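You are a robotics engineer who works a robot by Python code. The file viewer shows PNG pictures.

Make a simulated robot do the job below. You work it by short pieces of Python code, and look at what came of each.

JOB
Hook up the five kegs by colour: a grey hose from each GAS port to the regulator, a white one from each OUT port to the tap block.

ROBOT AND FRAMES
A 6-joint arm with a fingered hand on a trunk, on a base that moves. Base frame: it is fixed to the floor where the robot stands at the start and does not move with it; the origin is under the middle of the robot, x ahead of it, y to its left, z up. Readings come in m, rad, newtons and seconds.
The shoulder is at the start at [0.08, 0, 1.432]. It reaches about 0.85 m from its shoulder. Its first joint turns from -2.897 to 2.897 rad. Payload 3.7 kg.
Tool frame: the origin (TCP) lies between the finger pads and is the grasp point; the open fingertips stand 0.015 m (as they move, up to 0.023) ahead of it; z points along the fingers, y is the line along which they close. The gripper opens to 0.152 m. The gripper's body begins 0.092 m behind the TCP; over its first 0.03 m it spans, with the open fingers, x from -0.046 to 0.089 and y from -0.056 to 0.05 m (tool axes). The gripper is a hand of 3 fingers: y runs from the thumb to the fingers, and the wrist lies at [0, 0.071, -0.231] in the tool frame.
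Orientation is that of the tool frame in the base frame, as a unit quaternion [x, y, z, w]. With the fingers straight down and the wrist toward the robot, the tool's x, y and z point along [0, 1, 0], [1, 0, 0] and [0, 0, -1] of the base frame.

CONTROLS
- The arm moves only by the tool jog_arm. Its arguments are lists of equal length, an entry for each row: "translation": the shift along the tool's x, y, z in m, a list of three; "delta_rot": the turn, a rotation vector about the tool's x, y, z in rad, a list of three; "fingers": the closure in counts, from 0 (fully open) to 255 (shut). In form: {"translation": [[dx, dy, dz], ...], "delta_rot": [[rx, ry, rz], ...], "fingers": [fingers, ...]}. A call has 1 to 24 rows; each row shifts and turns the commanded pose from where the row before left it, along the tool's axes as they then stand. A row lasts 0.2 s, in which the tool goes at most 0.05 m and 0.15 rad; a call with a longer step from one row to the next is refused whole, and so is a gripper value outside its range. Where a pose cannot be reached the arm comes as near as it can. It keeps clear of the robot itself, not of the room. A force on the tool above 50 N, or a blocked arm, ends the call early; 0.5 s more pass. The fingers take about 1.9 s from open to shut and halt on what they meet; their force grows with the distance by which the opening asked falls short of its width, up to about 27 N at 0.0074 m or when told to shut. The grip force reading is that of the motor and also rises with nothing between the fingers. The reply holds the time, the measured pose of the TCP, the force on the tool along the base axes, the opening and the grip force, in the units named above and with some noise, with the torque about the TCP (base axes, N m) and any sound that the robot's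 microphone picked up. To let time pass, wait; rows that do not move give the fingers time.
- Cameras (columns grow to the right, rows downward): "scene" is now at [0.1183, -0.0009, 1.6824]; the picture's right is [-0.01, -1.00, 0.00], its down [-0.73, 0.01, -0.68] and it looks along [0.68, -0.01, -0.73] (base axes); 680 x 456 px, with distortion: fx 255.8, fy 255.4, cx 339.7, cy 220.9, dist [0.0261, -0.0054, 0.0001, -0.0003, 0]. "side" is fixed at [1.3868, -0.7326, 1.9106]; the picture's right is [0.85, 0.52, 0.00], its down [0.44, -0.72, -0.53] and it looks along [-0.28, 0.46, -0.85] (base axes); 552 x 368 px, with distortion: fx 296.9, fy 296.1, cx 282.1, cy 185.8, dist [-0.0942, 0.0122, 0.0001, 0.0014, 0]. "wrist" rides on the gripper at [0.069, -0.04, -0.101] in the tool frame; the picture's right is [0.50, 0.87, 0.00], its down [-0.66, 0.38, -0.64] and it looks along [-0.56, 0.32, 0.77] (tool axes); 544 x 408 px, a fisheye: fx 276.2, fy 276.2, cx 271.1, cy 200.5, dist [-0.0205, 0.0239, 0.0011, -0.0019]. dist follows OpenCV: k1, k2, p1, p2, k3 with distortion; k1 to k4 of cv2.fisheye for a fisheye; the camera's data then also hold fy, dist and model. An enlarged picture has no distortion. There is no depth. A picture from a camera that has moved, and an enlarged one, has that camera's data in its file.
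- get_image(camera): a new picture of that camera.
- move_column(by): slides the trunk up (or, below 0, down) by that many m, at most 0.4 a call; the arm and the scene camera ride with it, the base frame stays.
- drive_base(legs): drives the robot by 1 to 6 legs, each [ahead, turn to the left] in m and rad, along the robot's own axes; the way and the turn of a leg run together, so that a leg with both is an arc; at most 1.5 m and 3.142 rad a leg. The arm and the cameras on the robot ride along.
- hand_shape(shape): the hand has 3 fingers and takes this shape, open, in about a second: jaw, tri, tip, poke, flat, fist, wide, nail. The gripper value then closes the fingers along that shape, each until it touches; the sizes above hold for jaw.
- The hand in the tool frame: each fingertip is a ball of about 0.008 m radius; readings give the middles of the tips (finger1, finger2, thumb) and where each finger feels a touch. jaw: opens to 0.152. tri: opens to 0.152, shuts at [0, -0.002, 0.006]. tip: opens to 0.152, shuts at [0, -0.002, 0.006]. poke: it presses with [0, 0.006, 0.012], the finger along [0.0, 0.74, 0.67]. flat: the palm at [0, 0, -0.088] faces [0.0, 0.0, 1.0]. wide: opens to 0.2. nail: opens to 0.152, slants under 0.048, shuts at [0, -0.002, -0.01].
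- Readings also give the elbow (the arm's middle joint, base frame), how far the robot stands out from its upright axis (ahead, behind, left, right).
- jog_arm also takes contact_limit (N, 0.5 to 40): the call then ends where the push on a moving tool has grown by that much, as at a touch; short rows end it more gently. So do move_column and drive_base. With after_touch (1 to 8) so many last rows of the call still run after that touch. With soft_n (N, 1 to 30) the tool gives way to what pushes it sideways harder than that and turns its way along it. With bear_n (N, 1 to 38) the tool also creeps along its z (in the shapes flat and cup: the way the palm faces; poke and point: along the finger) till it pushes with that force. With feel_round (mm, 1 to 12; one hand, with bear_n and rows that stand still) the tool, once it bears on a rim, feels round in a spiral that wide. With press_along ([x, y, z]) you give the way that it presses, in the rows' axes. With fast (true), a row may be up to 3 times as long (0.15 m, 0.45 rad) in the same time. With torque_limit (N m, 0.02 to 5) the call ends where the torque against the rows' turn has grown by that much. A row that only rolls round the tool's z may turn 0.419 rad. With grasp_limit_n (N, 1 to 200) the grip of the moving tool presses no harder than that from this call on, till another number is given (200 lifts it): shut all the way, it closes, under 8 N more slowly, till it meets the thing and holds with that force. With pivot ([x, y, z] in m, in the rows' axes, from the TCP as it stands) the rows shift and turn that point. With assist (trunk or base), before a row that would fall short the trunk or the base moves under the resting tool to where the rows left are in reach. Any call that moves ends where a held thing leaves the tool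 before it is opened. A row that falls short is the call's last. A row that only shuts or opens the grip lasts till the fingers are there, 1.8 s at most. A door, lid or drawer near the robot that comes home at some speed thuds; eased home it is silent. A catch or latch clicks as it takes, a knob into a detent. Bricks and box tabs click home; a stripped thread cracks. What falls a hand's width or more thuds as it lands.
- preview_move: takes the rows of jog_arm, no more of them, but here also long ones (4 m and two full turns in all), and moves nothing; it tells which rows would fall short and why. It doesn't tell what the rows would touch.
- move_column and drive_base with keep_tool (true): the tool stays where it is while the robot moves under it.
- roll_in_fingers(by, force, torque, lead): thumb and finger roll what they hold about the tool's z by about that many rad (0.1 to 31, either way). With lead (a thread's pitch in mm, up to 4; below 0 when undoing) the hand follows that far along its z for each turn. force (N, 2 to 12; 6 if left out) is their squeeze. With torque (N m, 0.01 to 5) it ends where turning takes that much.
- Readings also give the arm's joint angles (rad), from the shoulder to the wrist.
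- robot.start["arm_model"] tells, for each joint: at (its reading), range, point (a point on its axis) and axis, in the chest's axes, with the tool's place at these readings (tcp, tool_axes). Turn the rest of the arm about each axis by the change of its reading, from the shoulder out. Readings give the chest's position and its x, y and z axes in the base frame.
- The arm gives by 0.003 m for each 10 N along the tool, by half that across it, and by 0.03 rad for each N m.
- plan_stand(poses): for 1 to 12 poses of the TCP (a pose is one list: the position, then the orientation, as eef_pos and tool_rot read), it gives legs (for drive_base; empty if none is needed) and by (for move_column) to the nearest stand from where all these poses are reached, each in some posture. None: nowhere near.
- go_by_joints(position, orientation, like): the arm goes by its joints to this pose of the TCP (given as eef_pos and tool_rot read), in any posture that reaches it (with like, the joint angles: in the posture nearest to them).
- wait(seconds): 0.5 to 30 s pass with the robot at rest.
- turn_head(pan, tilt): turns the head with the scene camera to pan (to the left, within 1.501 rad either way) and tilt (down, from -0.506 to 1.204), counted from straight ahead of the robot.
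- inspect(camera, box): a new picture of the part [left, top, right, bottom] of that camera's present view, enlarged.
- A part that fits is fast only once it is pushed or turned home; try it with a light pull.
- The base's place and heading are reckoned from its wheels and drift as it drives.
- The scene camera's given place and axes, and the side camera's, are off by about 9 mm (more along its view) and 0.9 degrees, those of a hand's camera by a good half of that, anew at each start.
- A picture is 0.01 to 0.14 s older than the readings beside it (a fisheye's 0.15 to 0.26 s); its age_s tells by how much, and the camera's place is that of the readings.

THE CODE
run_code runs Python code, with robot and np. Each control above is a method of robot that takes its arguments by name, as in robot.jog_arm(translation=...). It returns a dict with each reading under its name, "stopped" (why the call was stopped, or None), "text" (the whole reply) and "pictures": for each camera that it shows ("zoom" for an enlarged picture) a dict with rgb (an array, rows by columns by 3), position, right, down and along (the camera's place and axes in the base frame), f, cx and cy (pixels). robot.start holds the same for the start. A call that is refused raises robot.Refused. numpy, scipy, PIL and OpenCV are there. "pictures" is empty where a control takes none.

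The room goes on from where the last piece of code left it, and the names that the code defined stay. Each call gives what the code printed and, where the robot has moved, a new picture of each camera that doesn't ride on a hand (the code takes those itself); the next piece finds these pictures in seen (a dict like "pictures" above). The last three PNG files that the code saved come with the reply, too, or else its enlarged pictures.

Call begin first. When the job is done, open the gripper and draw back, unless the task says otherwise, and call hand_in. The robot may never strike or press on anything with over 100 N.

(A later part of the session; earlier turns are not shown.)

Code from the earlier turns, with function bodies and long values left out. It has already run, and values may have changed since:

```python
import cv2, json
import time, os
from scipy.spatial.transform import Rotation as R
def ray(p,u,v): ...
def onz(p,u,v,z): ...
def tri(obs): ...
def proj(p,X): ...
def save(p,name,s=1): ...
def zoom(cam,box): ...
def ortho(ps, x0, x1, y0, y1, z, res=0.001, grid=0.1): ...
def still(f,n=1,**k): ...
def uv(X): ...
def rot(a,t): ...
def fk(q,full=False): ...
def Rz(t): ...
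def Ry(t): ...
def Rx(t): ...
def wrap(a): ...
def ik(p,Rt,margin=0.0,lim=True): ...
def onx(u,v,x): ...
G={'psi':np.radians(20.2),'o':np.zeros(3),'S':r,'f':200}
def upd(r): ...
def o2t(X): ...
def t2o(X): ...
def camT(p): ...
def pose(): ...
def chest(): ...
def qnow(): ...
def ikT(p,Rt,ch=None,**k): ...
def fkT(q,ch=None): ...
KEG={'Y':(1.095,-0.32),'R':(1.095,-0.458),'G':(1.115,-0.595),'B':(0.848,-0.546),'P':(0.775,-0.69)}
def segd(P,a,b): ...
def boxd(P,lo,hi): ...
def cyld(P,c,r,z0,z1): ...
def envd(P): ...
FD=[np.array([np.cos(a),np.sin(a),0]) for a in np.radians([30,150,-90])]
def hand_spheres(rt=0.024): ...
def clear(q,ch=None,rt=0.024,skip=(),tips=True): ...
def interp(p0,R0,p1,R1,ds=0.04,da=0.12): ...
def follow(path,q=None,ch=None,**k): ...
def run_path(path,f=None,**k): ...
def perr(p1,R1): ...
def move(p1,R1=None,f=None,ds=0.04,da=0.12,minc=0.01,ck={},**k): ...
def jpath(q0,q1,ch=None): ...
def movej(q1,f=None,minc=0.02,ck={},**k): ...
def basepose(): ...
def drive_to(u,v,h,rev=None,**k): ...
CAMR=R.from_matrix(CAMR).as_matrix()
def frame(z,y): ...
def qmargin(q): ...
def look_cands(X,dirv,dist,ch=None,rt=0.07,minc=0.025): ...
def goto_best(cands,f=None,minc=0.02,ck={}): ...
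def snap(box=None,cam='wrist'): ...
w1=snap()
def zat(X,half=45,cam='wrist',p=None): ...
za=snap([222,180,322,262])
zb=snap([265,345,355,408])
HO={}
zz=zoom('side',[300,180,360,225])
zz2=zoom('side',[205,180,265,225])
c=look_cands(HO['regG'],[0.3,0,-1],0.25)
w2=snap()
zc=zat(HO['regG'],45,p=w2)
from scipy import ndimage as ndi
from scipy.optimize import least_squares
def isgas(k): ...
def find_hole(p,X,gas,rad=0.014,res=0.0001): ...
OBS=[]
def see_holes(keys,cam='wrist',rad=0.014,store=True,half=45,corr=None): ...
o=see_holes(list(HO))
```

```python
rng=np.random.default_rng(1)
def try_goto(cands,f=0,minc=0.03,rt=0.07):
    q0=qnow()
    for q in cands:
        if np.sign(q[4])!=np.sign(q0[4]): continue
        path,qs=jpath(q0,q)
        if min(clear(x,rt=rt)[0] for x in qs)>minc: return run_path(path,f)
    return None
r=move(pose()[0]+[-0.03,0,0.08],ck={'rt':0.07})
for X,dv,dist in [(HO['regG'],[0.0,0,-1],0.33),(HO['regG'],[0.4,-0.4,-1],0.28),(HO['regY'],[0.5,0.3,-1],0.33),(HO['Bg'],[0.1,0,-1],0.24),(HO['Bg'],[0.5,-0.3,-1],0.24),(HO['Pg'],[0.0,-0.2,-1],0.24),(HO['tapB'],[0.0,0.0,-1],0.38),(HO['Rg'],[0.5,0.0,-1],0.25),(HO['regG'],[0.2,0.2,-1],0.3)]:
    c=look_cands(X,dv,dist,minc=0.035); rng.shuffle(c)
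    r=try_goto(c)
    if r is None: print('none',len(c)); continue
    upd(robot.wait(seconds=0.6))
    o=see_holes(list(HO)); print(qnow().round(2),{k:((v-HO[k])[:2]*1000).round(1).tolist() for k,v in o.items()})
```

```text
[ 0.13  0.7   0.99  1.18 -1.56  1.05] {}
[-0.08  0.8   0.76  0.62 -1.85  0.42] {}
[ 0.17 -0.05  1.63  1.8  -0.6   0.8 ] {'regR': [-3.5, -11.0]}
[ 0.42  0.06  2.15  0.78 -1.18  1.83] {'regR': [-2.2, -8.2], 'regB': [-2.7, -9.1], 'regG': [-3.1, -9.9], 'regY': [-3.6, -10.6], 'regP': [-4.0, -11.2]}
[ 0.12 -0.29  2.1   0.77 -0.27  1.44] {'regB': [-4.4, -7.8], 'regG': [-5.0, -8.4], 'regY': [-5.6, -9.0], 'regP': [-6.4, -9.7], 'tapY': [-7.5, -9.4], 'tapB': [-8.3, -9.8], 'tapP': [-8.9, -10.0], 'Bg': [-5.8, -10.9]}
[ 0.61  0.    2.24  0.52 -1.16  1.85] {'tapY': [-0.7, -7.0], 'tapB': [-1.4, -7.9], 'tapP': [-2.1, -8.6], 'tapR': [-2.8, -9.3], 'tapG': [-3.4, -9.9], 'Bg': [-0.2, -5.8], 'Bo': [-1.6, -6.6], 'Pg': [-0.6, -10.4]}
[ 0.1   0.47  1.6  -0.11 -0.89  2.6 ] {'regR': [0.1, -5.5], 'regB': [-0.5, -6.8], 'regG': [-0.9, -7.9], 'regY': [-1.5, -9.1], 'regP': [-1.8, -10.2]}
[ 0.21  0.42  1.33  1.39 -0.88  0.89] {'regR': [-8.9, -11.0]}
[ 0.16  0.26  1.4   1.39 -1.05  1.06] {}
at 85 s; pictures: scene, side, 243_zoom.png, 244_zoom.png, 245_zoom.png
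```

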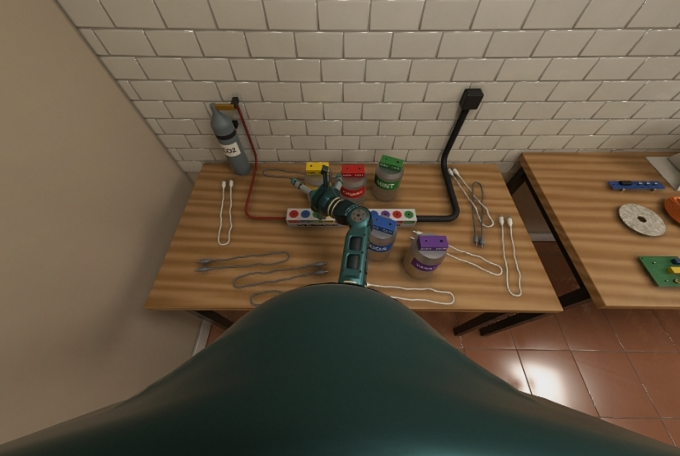

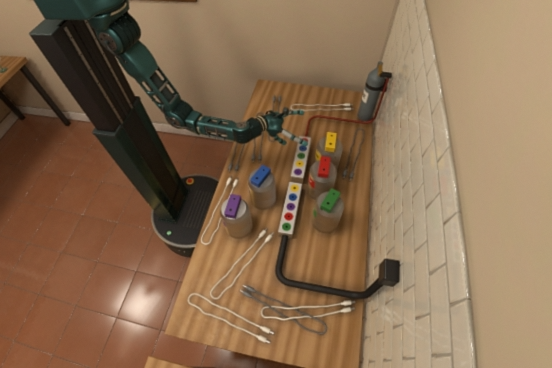

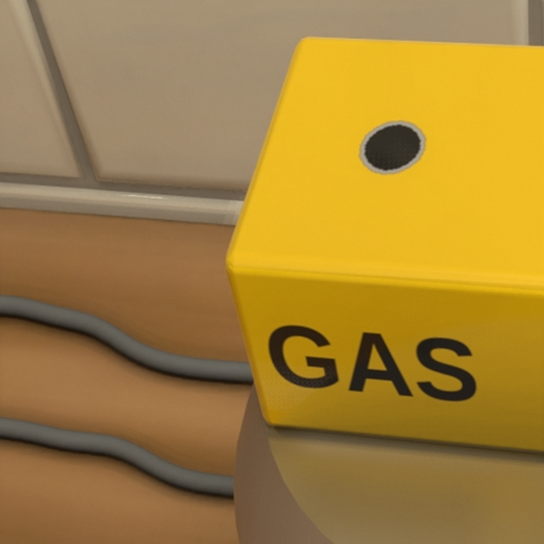

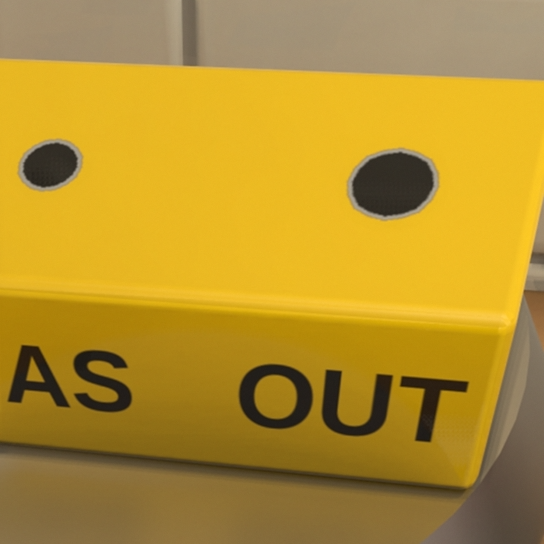

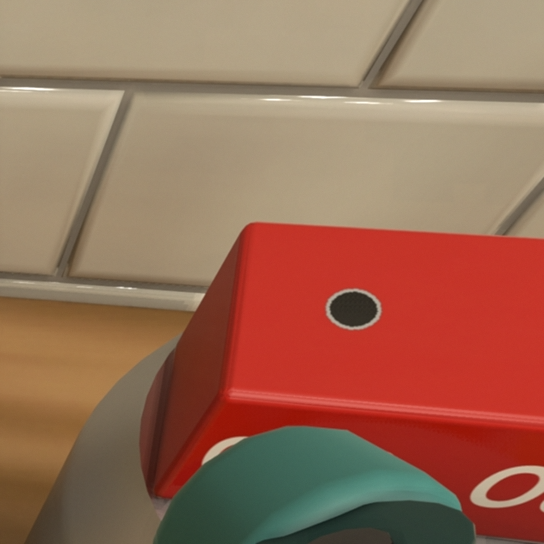

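```python
for k in HO:
    d=HO[k]-HO['regG']
    HO[k]=HO[k]+np.array([-0.003+0.013*d[1],-0.011-0.013*d[0],0])
def tour(lst,rad=0.021):
    for X,dv,dist in lst:
        c=look_cands(X,dv,dist,minc=0.035); rng.shuffle(c)
        r=try_goto(c)
        if r is None: print('none',len(c)); continue
        upd(robot.wait(seconds=0.6))
        o=see_holes(list(HO),rad=rad); print(qnow().round(2),{k:((v-HO[k])[:2]*1000).round(1).tolist() for k,v in o.items()})
t0=time.time()
tour([(HO['regG'],[0.0,0,-1],0.33),(HO['regG'],[0.4,-0.4,-1],0.28),(HO['regY'],[0.5,0.3,-1],0.33),(HO['Bg'],[0.1,0,-1],0.24),(HO['Bg'],[0.5,-0.5,-1],0.24),(HO['Bg'],[-0.2,0.5,-1],0.24),(HO['Pg'],[0.0,-0.2,-1],0.24),(HO['Pg'],[0.4,0.2,-1],0.24),(HO['Gg'],[0.7,0.0,-1],0.28),(HO['Rg'],[0.5,0.0,-1],0.25),(HO['Yo'],[0.5,0.0,-1],0.25),(HO['regG'],[0.2,0.2,-1],0.3),(HO['regG'],[0.5,0.0,-1],0.22),(HO['regB'],[0.3,-0.6,-1],0.22)])
print(time.time()-t0); save(snap(),'a')
```

```text
[-0.03  0.39  1.53  0.76 -0.98  1.74] {'regR': [-2.0, -1.5], 'regB': [-1.9, -2.4], 'regG': [-1.7, -3.5], 'regY': [-1.8, -4.6], 'tapY': [-1.5, -6.8], 'tapB': [-1.3, -7.9], 'Yg': [4.8, -3.4], 'Yo': [5.1, -5.3], 'Rg': [5.3, -8.6], 'Ro': [5.5, -10.8]}
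[-0.05  0.43  1.33  0.79 -1.56  0.75] {'regR': [-4.3, -2.1], 'regB': [-4.1, -3.0], 'regY': [-3.9, -5.1], 'tapY': [-3.3, -8.5], 'tapB': [-3.2, -10.3], 'tapR': [-2.8, -14.2]}
[ 0.44  0.13  1.39  1.69 -1.35  0.66] {'regR': [-3.9, -1.5], 'regB': [-3.8, -2.4], 'regY': [-3.7, -4.1], 'tapY': [-3.3, -6.1], 'tapB': [-3.2, -7.3], 'Yg': [6.0, -0.5], 'Yo': [6.4, -2.4], 'Rg': [6.8, -5.8], 'Ro': [7.2, -8.1]}
none 15
none 11
none 11
none 15
none 16
none 17
[ 0.18  0.37  1.4   1.37 -0.69  0.98] {'regR': [-6.4, 0.8], 'regB': [-6.4, -0.1], 'regY': [-6.3, -1.7], 'tapY': [-6.2, -3.4], 'tapB': [-6.0, -4.3], 'Yg': [-0.7, 0.1], 'Yo': [-0.5, -1.3], 'Rg': [-0.4, -3.7], 'Ro': [-0.3, -5.4], 'Gg': [4.8, -8.9]}
[-0.3   0.5   1.2  -1.45 -0.46 -2.32] {'regR': [-5.3, 0.0], 'regB': [-5.1, -1.1], 'regG': [-5.0, -2.1], 'regY': [-4.9, -3.2], 'tapY': [-4.4, -5.0], 'tapG': [-3.6, -8.6], 'Yg': [0.9, -2.2], 'Yo': [1.1, -3.9], 'Rg': [1.2, -6.8], 'Ro': [1.3, -8.5], 'Gg': [6.7, -11.8], 'Go': [6.5, -13.1]}
[-0.37  0.4   1.37 -1.01 -0.93 -2.45] {'regR': [3.5, 0.7], 'regB': [3.7, -1.1], 'regG': [3.7, -2.9], 'regY': [3.7, -4.4], 'tapY': [3.9, -7.6], 'tapB': [3.9, -8.8], 'Rg': [14.9, -10.6]}
none 0
[-0.27  0.44  1.08  0.61 -0.94  1.02] {'regR': [-4.8, -1.0], 'regB': [-4.9, -2.2], 'regY': [-5.1, -4.5], 'tapY': [-5.2, -8.2]}
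127.51904511451721
at 121 s; pictures: scene, side, a.png
```

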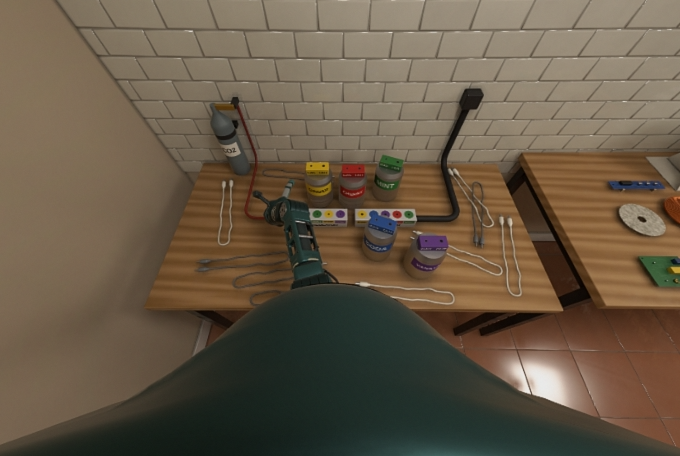

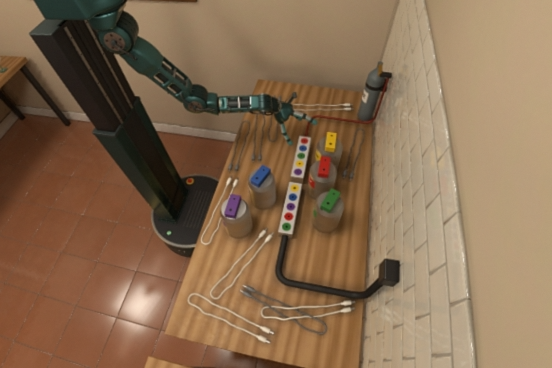

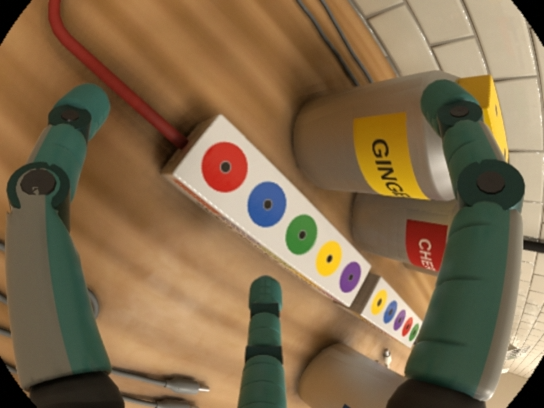

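```python
def ba(OBS,verbose=True):
    keys=sorted({o['k'] for o in OBS}); ki={k:i for i,k in enumerate(keys)}
    def res(x,full=False):
        dp=x[:3]; dR=R.from_rotvec(x[3:6]).as_matrix(); Xs=x[6:].reshape(-1,3); out=[]
        for o in OBS:
            Rt=o['tool'][1]; c=o['o']+Rt@dp; d=Rt@dR@Rt.T@o['d']; e=Xs[ki[o['k']]]-c; out.append(e-d*(e@d))
        if full: return np.array(out)
        pr=[(Xs[i,2]-(Xs[ki['regB'],2] if k[:3] in('reg','tap') else Xs[ki['Yg'],2]))*3 for i,k in enumerate(keys)]
        return np.concatenate([np.ravel(out),pr,x[:3]*0.05,x[3:6]*0.02])
    x0=np.concatenate([np.zeros(6)]+[HO[k] for k in keys]); s=least_squares(res,x0,loss='soft_l1',f_scale=0.001)
    e=res(s.x,True)
    if verbose:
        print('dp',s.x[:3].round(4),'dr',s.x[3:6].round(4),'rms',np.sqrt((e**2).sum(1).mean()))
        for v in sorted({o['view'] for o in OBS}):
            m=[o['view']==v for o in OBS]; print(v,sum(m),(e[m].mean(0)*1000).round(1),end=' | ')
        print()
    return s.x[:3],s.x[3:6],{k:s.x[6+3*i:9+3*i] for i,k in enumerate(keys)}
dp,dr,HX=ba(OBS)
for k,v in HX.items(): print(k,v.round(4),sum(o['k']==k for o in OBS),round(np.mean([o['r'] for o in OBS if o['k']==k]),4))
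for v in sorted({o['view'] for o in OBS}):
    o=[o for o in OBS if o['view']==v][0]; p,Rt=o['tool']; print(v,(Rt.T@(o['o']-p)).round(4),((fkT(o['q'])[0]-p)*1000).round(1))
```

```text
dp [-0.004   0.0076  0.0092] dr [0.0049 0.0046 0.0043] rms 0.0006702236241239149
3 1 [-0.6 -0.1 -0.4] | 4 5 [0.6 0.1 0.3] | 5 8 [ 0.4 -0.1  0.3] | 6 8 [-0.2 -0.  -0.1] | 7 5 [-1.1  0.   0. ] | 8 1 [ 0.2 -0.1 -0.1] | 10 10 [0.3 0.1 0.2] | 11 6 [-0.7 -0.3 -0. ] | 12 9 [-0.1 -0.3 -0.2] | 13 10 [-0.4  0.2 -0.2] | 14 12 [0.4 0.2 0.1] | 15 7 [-0.5 -0.2 -0.3] | 16 4 [1.1 0.3 0.1] | 
Bg [ 0.8519 -0.5397  0.9748] 2 0.0037
Bo [ 0.8351 -0.5822  0.9748] 1 0.0052
Gg [ 1.127  -0.5993  0.9748] 2 0.0037
Go [ 1.1095 -0.6414  0.9748] 1 0.0051
Pg [ 0.774  -0.6849  0.9748] 1 0.0038
Rg [ 1.0797 -0.4511  0.9748] 5 0.0039
Ro [ 1.079  -0.4968  0.9748] 4 0.0053
Yg [ 1.0926 -0.3179  0.9748] 4 0.004
Yo [ 1.0925 -0.3637  0.9748] 4 0.0054
regB [ 0.9747 -0.2871  0.8303] 10 0.0038
regG [ 0.9741 -0.3332  0.8303] 6 0.0037
regP [ 0.9729 -0.4251  0.8303] 3 0.0036
regR [ 0.9754 -0.2411  0.8304] 11 0.0038
regY [ 0.9736 -0.379   0.8303] 10 0.0039
tapB [ 0.9716 -0.5565  0.8303] 7 0.0053
tapG [ 0.9696 -0.6943  0.8303] 2 0.005
tapP [ 0.9706 -0.6022  0.8303] 2 0.005
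tapR [ 0.971  -0.6483  0.8303] 2 0.0053
tapY [ 0.972  -0.5107  0.8303] 9 0.0054
3 [ 0.0686 -0.0387 -0.1016] [-2.2 -0.6 -1.2]
4 [ 0.0696 -0.0387 -0.1014] [-0.8 -0.7 -0.1]
5 [ 0.0696 -0.0384 -0.0992] [ 0.1 -1.4  0. ]
6 [ 0.0694 -0.0413 -0.1008] [ 0.4  0.  -0.2]
7 [ 0.07   -0.0413 -0.0994] [-0.   0.  -0.4]
8 [ 0.0692 -0.0385 -0.1003] [-1.  -0.7 -0.6]
10 [ 0.0704 -0.0387 -0.1005] [-0.2 -1.6  0.2]
11 [ 0.0696 -0.0396 -0.101 ] [-1.4 -0.5  0.9]
12 [ 0.0696 -0.0388 -0.1005] [-0.6 -0.7 -1.2]
13 [ 0.0707 -0.0392 -0.1006] [-0.4 -1.8  1.1]
14 [ 0.07   -0.0388 -0.1015] [-1.4 -0.2 -0.7]
15 [ 0.0699 -0.0414 -0.1025] [-0.8  0.3  0.8]
16 [ 0.0677 -0.0397 -0.101 ] [-1.  -0.3 -1. ]
at 121 s; pictures: none, as the robot has not moved
```

```python
CAL={'dp':dp.copy(),'dr':dr.copy()}
def corr(p,cal=None):
    cal=cal or CAL; q=dict(p); Rt=p['tool'][1]; M=Rt@R.from_rotvec(cal['dr']).as_matrix()@Rt.T
    q['position']=p['position']+Rt@cal['dp']
    for k in ('right','down','along'): q[k]=M@p[k]
    return q
def draw_ball(im,p,X,rad,col,s=1):
    d=X-p['position']; L=np.linalg.norm(d); F=frame(d,[0.3,0.5,0.1]); a=np.linspace(0,2*np.pi,40)
    P=X+rad*L/np.sqrt(L*L-rad*rad)*(np.outer(np.cos(a),F[:,0])+np.outer(np.sin(a),F[:,1]))
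    cv2.polylines(im,[((proj(p,P)+0.5)*s-0.5).round().astype(np.int32)],True,col,1,cv2.LINE_AA)
r=move(pose()[0]+[-0.05,0,0.05],ck={'rt':0.07})
ims=[];FT=[]
for f in (60,150,200):
    r=upd(still(f,3)); G['f']=f; upd(robot.wait(seconds=0.5)); p,Rt=pose(); row=[]
    for t in G['S']['fingertips']:
        X=p+Rt@np.array(t); z=zat(X,40); im=z['rgb'].copy(); FT.append((z,np.array(t)))
        draw_ball(im,z,X,0.008,(255,0,0)); draw_ball(im,corr(z),X,0.008,(255,255,0)); row.append(cv2.resize(im,(400,400)))
    ims.append(np.hstack(row))
save(np.vstack(ims),'a')
```

```text
at 128 s; pictures: scene, side, a.png
```

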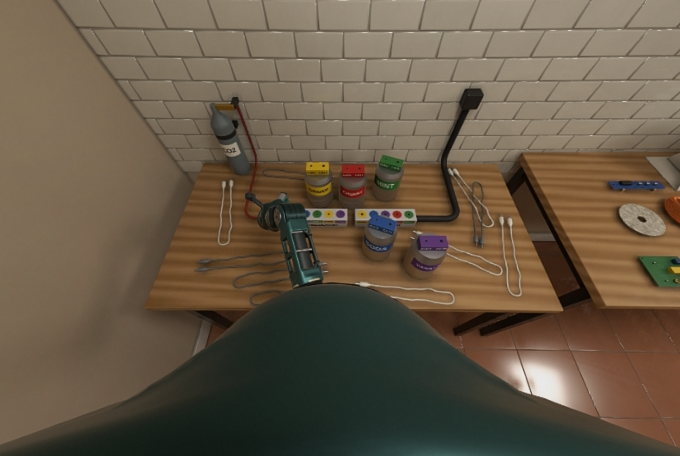

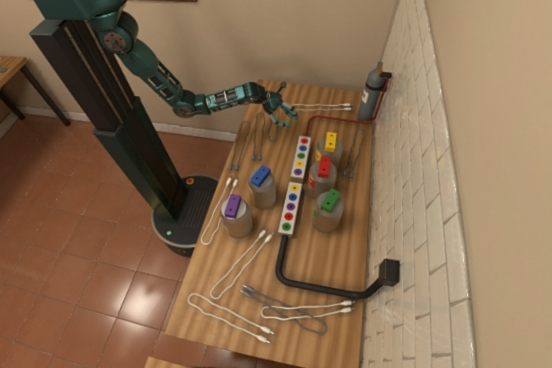

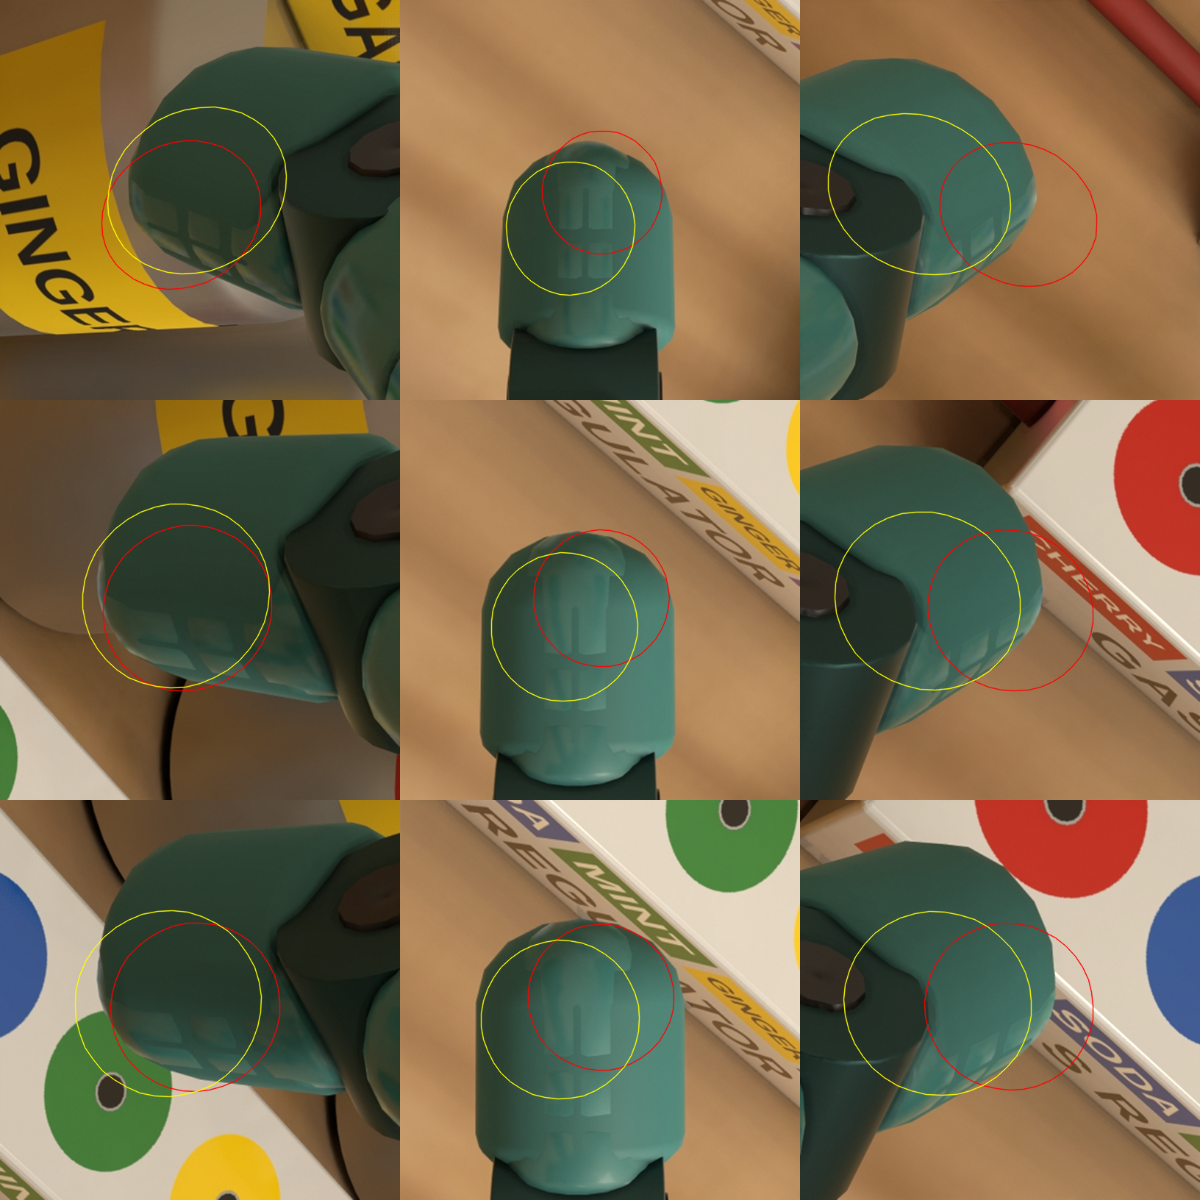

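```python
A=[]
for v in sorted({o['view'] for o in OBS}):
    o=[o for o in OBS if o['view']==v][0]; p,Rt=o['tool']; pf,Rf,_=fkT(o['q'])
    A.append(np.concatenate([Rt.T@(o['o']-p),Rf.T@(o['o']-pf),R.from_matrix(Rt.T@Rf).as_rotvec()]))
A=np.array(A); print(A.mean(0).round(4),A.std(0).round(4))
for i in range(4):
    r=upd(robot.wait(seconds=0.5)); w=robot.get_image(camera='wrist')['pictures']['wrist']; print(r['eef_pos'],r['tool_rot'],r['joint angles'],r['chest position'],w['position'],w['along'],r['fingertips'])
for z,t in FT[::3]:
    p,Rt=z['tool']; print((Rt.T@(z['position']-p)).round(4),(Rt.T@z['along']).round(4),(Rt.T@z['right']).round(4))
```

```text
[ 0.0696 -0.0395 -0.1008  0.0687 -0.0394 -0.1011  0.0004 -0.0002 -0.0003] [0.0007 0.0011 0.0008 0.0006 0.0007 0.0006 0.0008 0.0016 0.0013]
[0.9294, 0.0917, 0.9609] [0.869, 0.31, 0.386, 0.003] [-0.3, 0.274, 0.0, 1.534, 0.508, -1.18, 1.23] [0.4308, -0.2844, 1.432] [0.8776 0.1382 1.0688] [ 0.4029 -0.3827 -0.8313] [[0.0202, 0.0124, 0.006], [-0.0212, 0.0125, 0.0061], [0.0, -0.0239, 0.0062]]
[0.9294, 0.0917, 0.9609] [0.869, 0.31, 0.386, 0.003] [-0.3, 0.274, 0.0, 1.534, 0.508, -1.18, 1.23] [0.4308, -0.2844, 1.432] [0.8776 0.1382 1.0688] [ 0.4029 -0.3827 -0.8314] [[0.0202, 0.0124, 0.006], [-0.0212, 0.0125, 0.0061], [0.0, -0.0239, 0.0062]]
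[0.9294, 0.0917, 0.9609] [0.869, 0.31, 0.386, 0.003] [-0.3, 0.274, 0.0, 1.534, 0.508, -1.18, 1.23] [0.4308, -0.2844, 1.432] [0.8776 0.1382 1.0688] [ 0.4029 -0.3827 -0.8313] [[0.0202, 0.0124, 0.006], [-0.0212, 0.0125, 0.0061], [0.0, -0.0239, 0.0062]]
[0.9294, 0.0917, 0.9609] [0.869, 0.31, 0.385, 0.003] [-0.3, 0.274, 0.0, 1.534, 0.508, -1.18, 1.23] [0.4308, -0.2844, 1.432] [0.8776 0.1382 1.0688] [ 0.4029 -0.3828 -0.8313] [[0.0202, 0.0124, 0.006], [-0.0212, 0.0125, 0.0061], [0.0, -0.0239, 0.0062]]
[ 0.0707 -0.0393 -0.0996] [-0.5566  0.3243  0.7649] [ 0.5008  0.8656 -0.0026]
[ 0.071  -0.0389 -0.0997] [-0.5582  0.3216  0.7649] [ 4.987e-01  8.669e-01 -7.000e-04]
[ 0.0708 -0.0392 -0.0996] [-0.5566  0.3243  0.7649] [ 0.5009  0.8656 -0.0026]
at 130 s; pictures: scene, side
```

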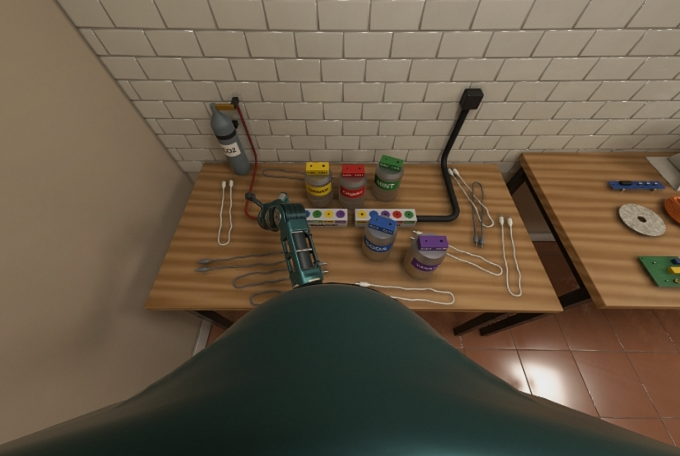

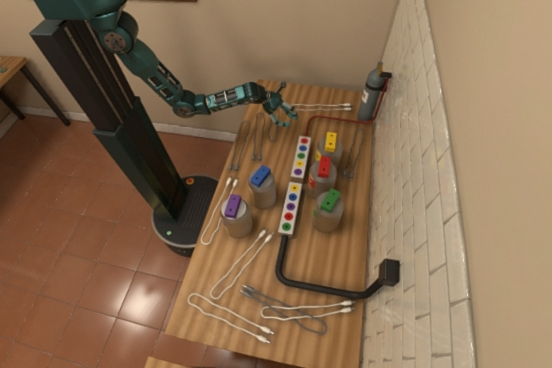

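```python
CAMP=np.array([0.0694,-0.0397,-0.1009])
CAL['dp']=dp-0.0008*CAMR[:,0]
for k,v in HX.items(): HO[k]=v.copy()
HO['Po']=HO['Pg']+np.array([-0.0008,-0.046,0])
for k in 'YRGBP': KEG[k]=tuple(((HO[k+'g']+HO[k+'o'])/2)[:2])
print(KEG)
def pose_raw():
    S=G['S']; return o2t(S['eef_pos']),Rz(-G['psi'])@R.from_quat(S['tool_rot']).as_matrix()
def pose():
    p,Rt=pose_raw(); pf,Rf,_=fkT(qnow()); pf=pf+np.array([0,0,0.0])
    return (p+pf)/2, Rt@R.from_rotvec(R.from_matrix(Rt.T@Rf).as_rotvec()/2).as_matrix()
def snap(box=None,cam='wrist'):
    r=robot.get_image(camera=cam) if box is None else robot.inspect(camera=cam,box=[int(round(b)) for b in box])
    p=r['pictures'][cam if box is None else 'zoom']; p=camT(p); p['cam']=cam; p['tool']=pose()
    if cam=='wrist':
        Rc=R.from_matrix(np.stack([p['right'],p['down'],p['along']],1)).as_matrix(); Rt=Rc@CAMR.T
        pt=(2*p['tool'][0]+(p['position']-Rt@CAMP))/3
        p['tool']=(pt,Rt); p['position']=pt+Rt@(CAMP+CAL['dp']); Rc=Rt@R.from_rotvec(CAL['dr']).as_matrix()@CAMR
        p['right'],p['down'],p['along']=Rc.T
    return p
def tool_cands(p,z,rt=0.024,minc=0.02,ch=None,step=10,**k):
    out=[]
    for a in np.arange(0,360,step):
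        Rt=frame(z,[0.31,1,0.02])@Rz(np.radians(a))
        for q in ikT(np.array(p),Rt,ch,margin=0.1):
            if abs(q[4])>0.25 and clear(q,ch,rt=rt,**k)[0]>minc: out.append(q)
    return out
r=upd(still(250,2)); G['f']=250
r=goto_best(tool_cands([0.86,-0.25,0.85],[0,0,-1]))
p,Rt=pose(); print(p,qnow())
r=move([0.86,-0.25,0.805],minc=0)
r=move([0.86,-0.25,0.785],ds=0.002,minc=-1,contact_limit=2); print(r['text']); print(pose()[0])
r=upd(robot.wait(seconds=0.6)); print(pose()[0],r['mean force'] if 'mean force' in r else r['wrist_force'],r['fingertips'])
r=move([0.86,-0.25,0.86],minc=-1)
```

```text
{'Y': (np.float64(1.0925533526517617), np.float64(-0.340778821761372)), 'R': (np.float64(1.0793225550157097), np.float64(-0.4739502433472954)), 'G': (np.float64(1.118225905659075), np.float64(-0.6203696136547521)), 'B': (np.float64(0.843511502100867), np.float64(-0.560941070571586)), 'P': (np.float64(0.7736471215329468), np.float64(-0.7079404123049376))}
[ 0.85980957 -0.24880263  0.85117748] [-0.199  0.62   0.723  0.723 -1.18   1.674]
Traceback (most recent call last):
  File "code21", line 32, in <module>
    r=move([0.86,-0.25,0.805],minc=0)
  File "code9", line 90, in move
    if qs is None or wv[0]<minc: raise Exception('path bad %s'%(wv,))
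                                 ^^^^^^^^^^^^^^^^^^^^^^^^^^^^^^^^^^^^
Exception: path bad ('reach', 1)
at 135 s; pictures: scene, side
```

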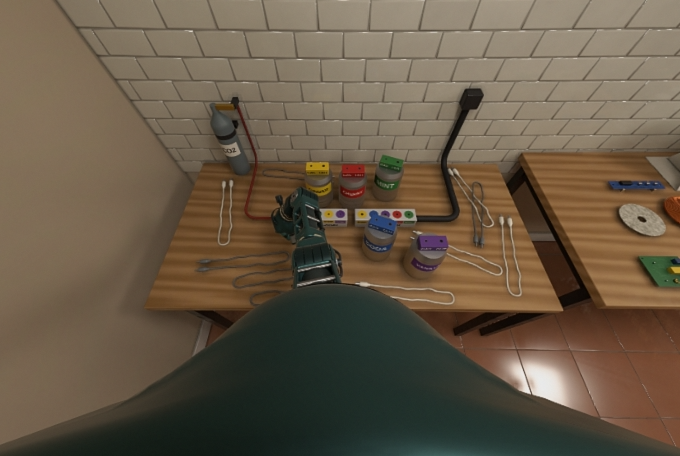

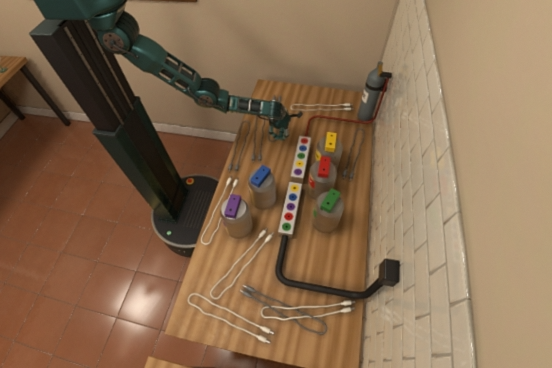

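```python
r=upd(robot.move_column(by=-0.12,keep_tool=True)); print(r['stopped'],pose()[0],chest()[0],qnow())
r=move([0.86,-0.25,0.805],minc=0)
r=move([0.86,-0.25,0.785],ds=0.002,minc=-1,contact_limit=2); print(r['text']); print(pose()[0])
r=upd(robot.wait(seconds=0.6)); print(pose()[0],r['mean force'] if 'mean force' in r else r['wrist_force'],r['fingertips'])
r=move([0.86,-0.25,0.86],minc=-1)
```

```text
None [ 0.85999539 -0.24806137  0.85114467] [ 0.30552184 -0.41491639  1.3134    ] [-0.199  0.567  1.278  0.658 -1.573  1.997]
STOPPED stopped in row 7: the force on the tool changed by as much as was asked; the commanded pose now lies on the row's line, as far along as the tool got
time: 139.8
eef_pos: [0.8921, 0.0635, 0.7949]
tool_rot: [0.994, 0.111, 0.001, -0.003]
wrist_force: [0.1, -0.3, 0.1]
wrist_torque: [0.01, -0.01, 0.0]
opening: 0.0045
grip_force: 0.1
shape: tri
fingertips: [[0.0081, 0.0044, 0.0059], [-0.0083, 0.0049, 0.0055], [0.0001, -0.0099, 0.0053]]
joint angles: [-0.197, 0.559, 0.0, 1.082, 0.668, -1.412, 1.869]
elbow: [0.6866, -0.1459, 1.0422]
joints allow a turn about the tool's z of: [0.873, -0.873]
trunk travel left (down, up): [-0.674, 0.166]
robot x, y, heading: [0.4255, -0.2847, 0.357]
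stands out: [0.655, 0.268, 0.304, 0.304]
chest position: [0.4301, -0.2839, 1.3134]
chest axes: [[0.9372, 0.3488, -0.0002], [-0.3488, 0.9372, -0.0001], [0.0001, 0.0001, 1.0]]
head pan, tilt: [-0.002, 1.0]
stopped in row 7: the force on the tool changed by as much as was asked; the commanded pose now lies on the row's line, as far along as the tool got
[ 0.85976063 -0.2486514   0.79541448]
[ 0.85938569 -0.24872183  0.79522913] [-0.15, 0.07, 0.34] [[0.0081, 0.0044, 0.0059], [-0.0083, 0.0049, 0.0055], [0.0001, -0.0099, 0.0053]]
at 141 s; pictures: scene, side
```

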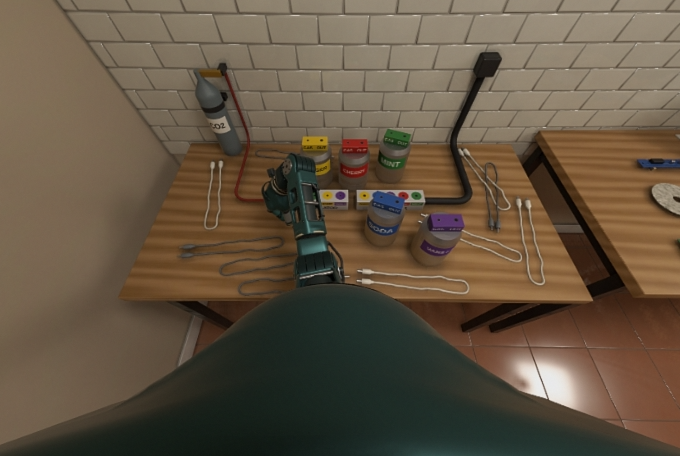

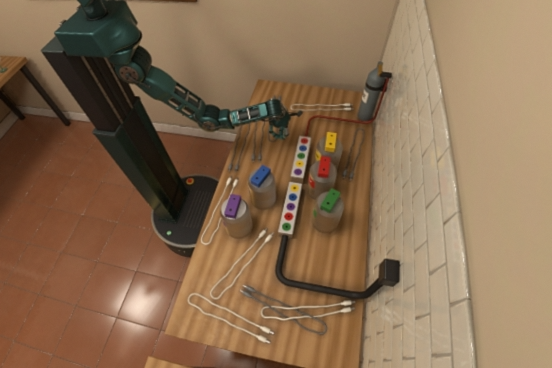

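```python
ZT=0.7805; ZP=ZT+0.008
def view_plug(X,name='b',half=0.05,z=None,res=0.000125,hp=None):
    z=ZP if z is None else z; X=np.array([X[0],X[1],z]); w=snap(); L=np.linalg.norm(X-w['position'])
    zz=zat(X,hp or max(45,1.25*half/L*276),p=w); G['lastz']=(w,zz)
    x0=np.round(X[0]-half,2); y0=np.round(X[1]-half,2)
    o=ortho([w,zz],x0,x0+2*half,y0,y0+2*half,z,res,0.01); save(o,name); return zz
def grasp_pose(S,ang,theta,top,sf=0.021,r=0.0188,dz=0.0):
    a=np.array([np.cos(ang),np.sin(ang),0]); ez=np.array([0,0,1.])
    z=a*np.cos(theta)-ez*np.sin(theta); w=a*np.sin(theta)+ez*np.cos(theta)
    Wm=np.stack([w,np.cross(z,w),z],1); d=FD[top]; Tm=np.stack([d,np.cross([0,0,1.],d),[0,0,1.]],1); Rt=Wm@Tm.T
    pin=np.array([S[0],S[1],ZP+dz])-a*sf
    return pin-0.006*z+0.5*r*w,Rt
for top in (0,2):
  for th in (30,35,40,45):
    p,Rt=grasp_pose([0.775,-0.365],np.radians(-82),np.radians(th),top)
    print(top,th,[(q.round(2),clear(q,tips=False)) for q in ikT(p,Rt)])
```

```text
0 30 [(array([-0.68,  0.28,  1.24, -0.84, -1.31,  2.97]), (0.0051, 'table', 'f2m'))]
0 35 [(array([-0.64,  0.25,  1.34, -0.75, -1.31,  2.92]), (0.0087, 'table', 'f2m'))]
0 40 [(array([-0.61,  0.22,  1.44, -0.66, -1.31,  2.88]), (0.0123, 'table', 'f2m'))]
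0 45 [(array([-0.57,  0.2 ,  1.52, -0.57, -1.3 ,  2.84]), (0.0157, 'table', 'f2m'))]
2 30 []
2 35 []
2 40 []
2 45 [(array([-0.66,  0.68,  0.39, -1.22, -1.98, -0.97]), (0.0156, 'table', 'f1m'))]
at 141 s; pictures: none, as the robot has not moved
```

```python
r=upd(still(195,2)); G['f']=195
p,Rt=grasp_pose([0.775,-0.365],np.radians(-82),np.radians(35),0)
pp=p+np.array([0,0,0.05]); q=ikT(pp,Rt); print(q)
r=move(pose()[0]+[0,0,0.05]); r=movej(q[0]); r=upd(robot.wait(seconds=0.6)); print(perr(pp,Rt))
save(snap(),'a',2); z=view_plug([0.775,-0.355])
```

```text
[array([-0.642924  ,  0.24261832,  1.5380511 , -0.72381164, -1.45124183,
        2.79281121])]
(array([-0.0005,  0.0001, -0.0012]), 0.0055)
at 147 s; pictures: scene, side, a.png, b.png
```

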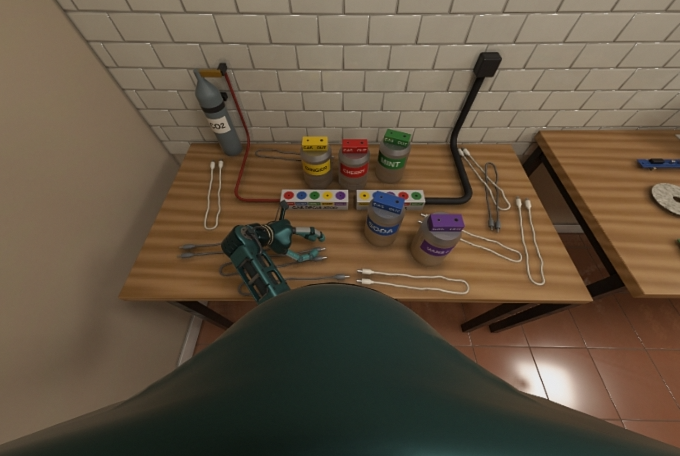

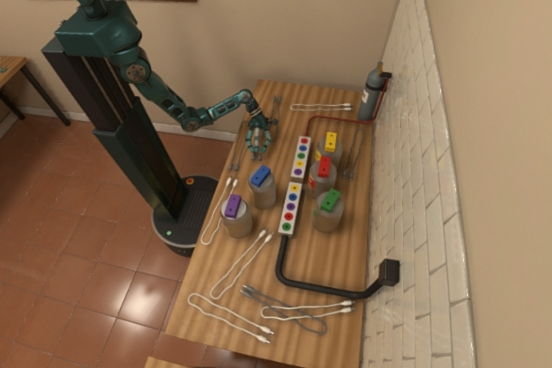

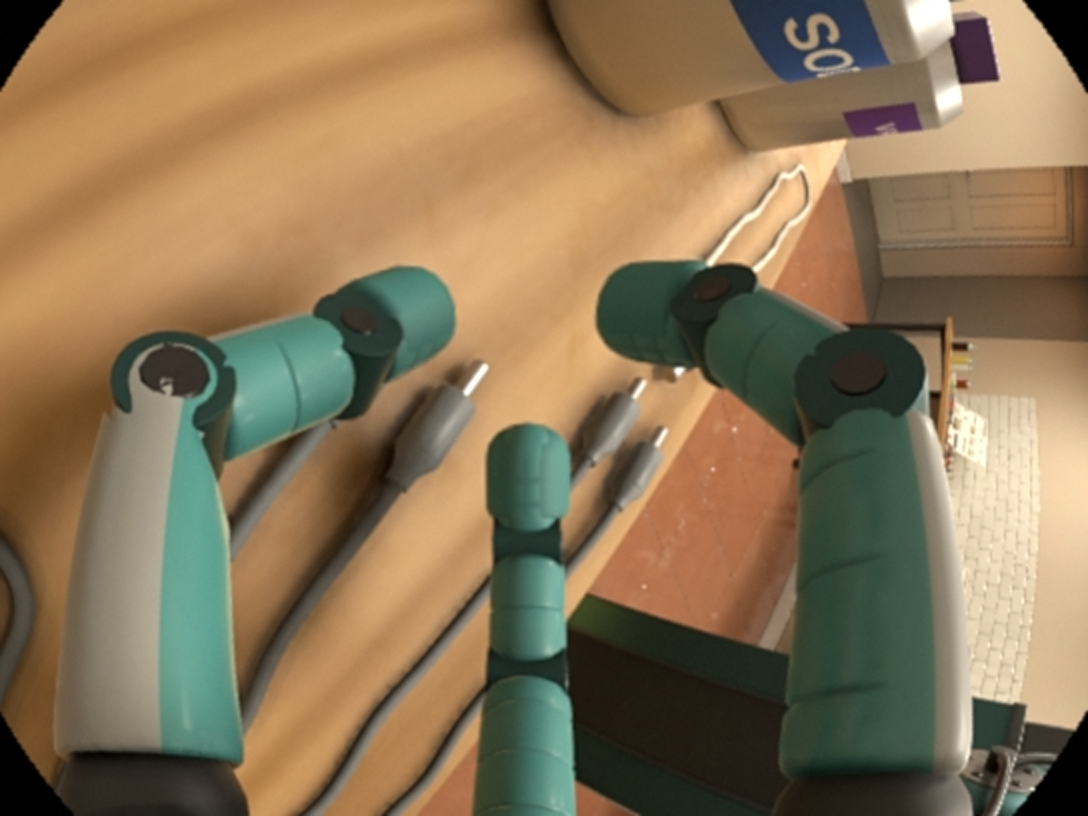

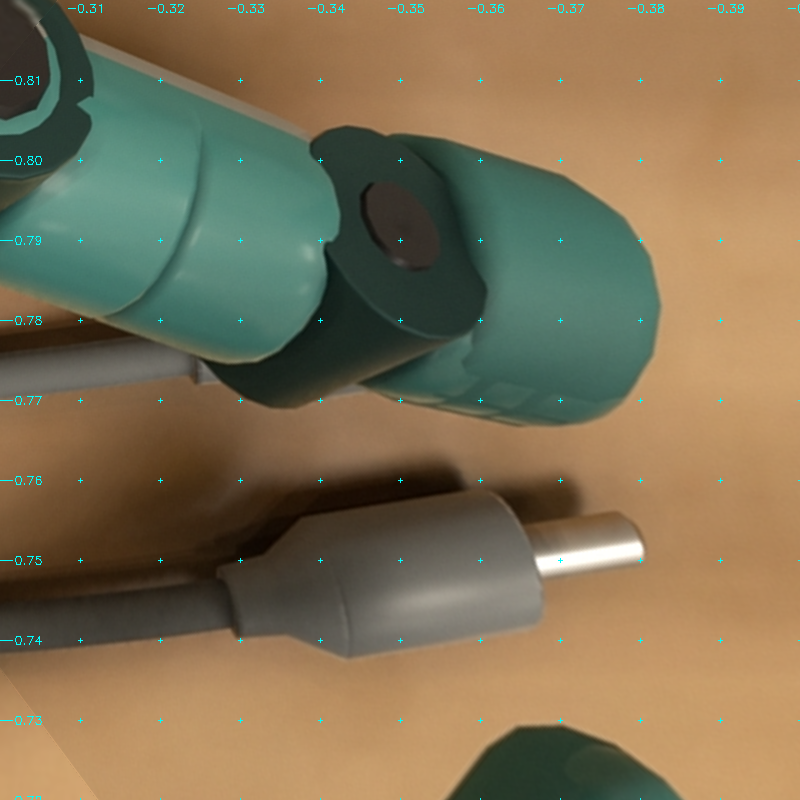

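```python
S=[0.783,-0.3585]; ang=np.radians(-82)
r=upd(still(205,2)); G['f']=205; print(r['fingertips'])
p,Rt=grasp_pose(S,ang,np.radians(35),0,sf=0.020)
r=move(p+[0,0,0.025],Rt,minc=0); r=upd(robot.wait(seconds=0.5)); print(perr(p+[0,0,0.025],Rt))
r=move(p+[0,0,-0.003],Rt,ds=0.003,minc=-1,contact_limit=2); r=upd(robot.wait(seconds=0.5)); print(perr(p,Rt)); 
def tipsT():
    p,Rt=pose(); return np.array(G['S']['fingertips'])@Rt.T+p
print(tipsT().round(4)); print(r['text'])
save(snap([170,100,370,300]),'a',2)
sz=zat(p,25,'side'); sc=zat(p,30,'scene'); save(sz,'b'); save(sc,'c')
```

```text
[[0.0186, 0.0109, 0.0057], [-0.0185, 0.0104, 0.0064], [-0.0003, -0.022, 0.0056]]
(array([ 0.0004, -0.0001,  0.0006]), 0.0049)
STOPPED stopped in row 7: the force on the tool changed by as much as was asked; the commanded pose now lies on the row's line, as far along as the tool got
(array([-0.0009, -0.0001, -0.011 ]), 0.0051)
[[ 0.784  -0.3565  0.8257]
 [ 0.7606 -0.34    0.7985]
 [ 0.8009 -0.3347  0.7975]]
time: 152.1
eef_pos: [0.8501, -0.0486, 0.8102]
tool_rot: [0.852, -0.242, 0.324, 0.332]
wrist_force: [-0.2, 0.2, 1.5]
mean force: [-0.01, 0.35, 0.8]
wrist_torque: [0.02, 0.05, -0.01]
opening: 0.0293
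grip_force: 0.0
shape: tri
fingertips: [[0.0196, 0.0109, 0.0059], [-0.0198, 0.0122, 0.0053], [-0.0001, -0.0233, 0.0063]]
touch: [-, [-0.0321, 0.018, 0.0049], -]
joint angles: [-0.642, 0.276, 0.0, 1.34, -0.747, -1.328, 2.902]
elbow: [0.5745, -0.1502, 0.9955]
trunk travel left (down, up): [-0.674, 0.166]
robot x, y, heading: [0.4255, -0.2847, 0.357]
stands out: [0.563, 0.268, 0.304, 0.304]
chest position: [0.4298, -0.2839, 1.3135]
chest axes: [[0.9372, 0.3488, 0.0], [-0.3488, 0.9372, -0.0001], [-0.0001, 0.0001, 1.0]]
head pan, tilt: [-0.002, 1.0]
at 152 s; pictures: scene, side, a.png, b.png, c.png
```

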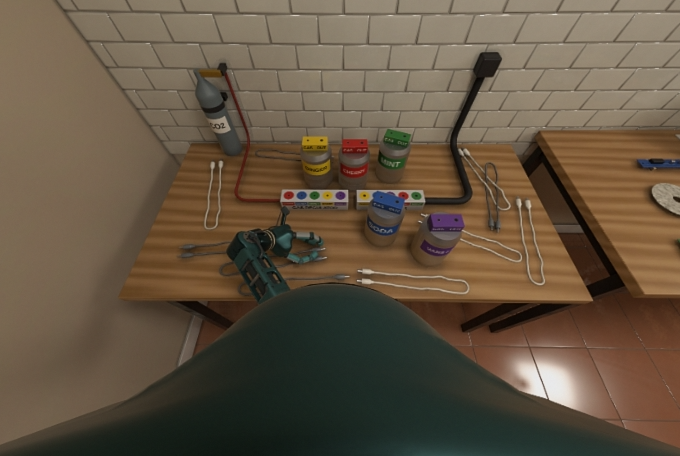

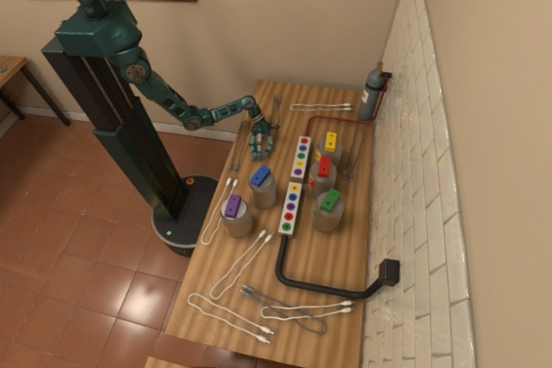

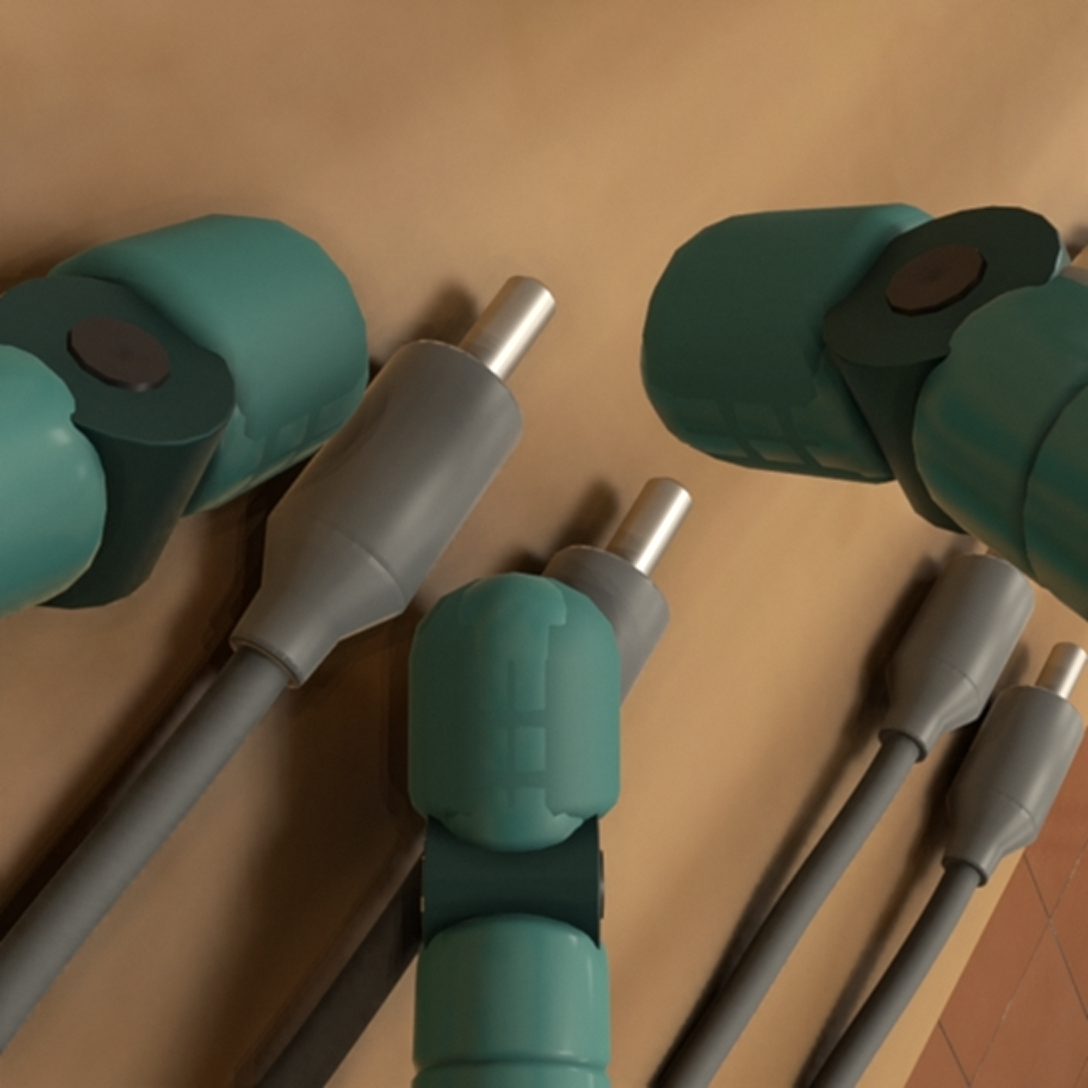

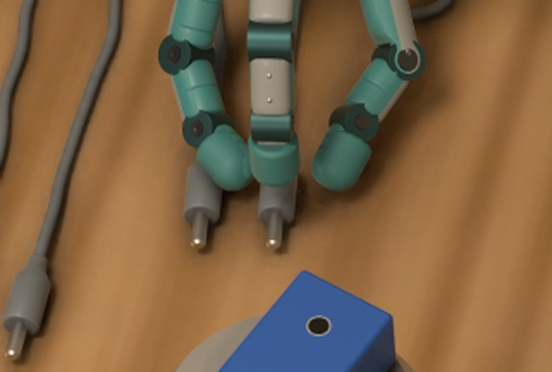

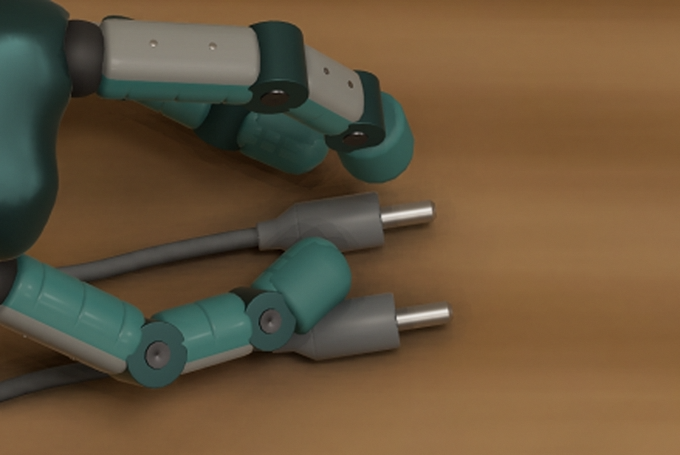

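```python
a=np.array([np.cos(ang),np.sin(ang),0])
r=move(p+[0,0,0.018],Rt,minc=-1); r=move(p+[0,0,0.018]-a*0.028,Rt,minc=-1)
r=move(p+[0,0,-0.003]-a*0.028,Rt,ds=0.003,minc=-1,contact_limit=2); r=upd(robot.wait(seconds=0.5)); print(perr(p,Rt)); print(tipsT().round(4),r.get('touch'))
zt=pose()[0][2]-p[2]; print(zt)
save(snap([170,100,370,300]),'a',1)
r=move(p+[0,0,zt+0.001],Rt,ds=0.004,minc=-1,contact_limit=3); r=upd(robot.wait(seconds=0.5)); print(perr(p,Rt)); print(tipsT().round(4),r.get('touch'))
def three(X=None,name='a',box=[180,110,360,290]):
    X=pose()[0] if X is None else X
    w=snap(box); sz=zat(X,25,'side'); sc=zat(X,32,'scene')
    im=np.hstack([cv2.resize(w['rgb'],(640,640)),np.vstack([cv2.resize(sz['rgb'],(476,320)),cv2.resize(sc['rgb'],(476,320))])]); save(im,name); G['three']=(w,sz,sc); return w,sz,sc
three(name='b')
```

```text
STOPPED stopped in row 7: the force on the tool changed by as much as was asked; the commanded pose now lies on the row's line, as far along as the tool got
(array([ 0.0036, -0.0275, -0.0055]), 0.006)
[[ 0.7795 -0.3291  0.8202]
 [ 0.7569 -0.3127  0.7924]
 [ 0.7964 -0.3074  0.7919]] None
0.005511000370268415
(array([-0.0008, -0.0011, -0.0056]), 0.0023)
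[[ 0.7839 -0.3556  0.8202]
 [ 0.7609 -0.3395  0.7916]
 [ 0.8007 -0.3337  0.792 ]] None
at 159 s; pictures: scene, side, a.png, b.png
```

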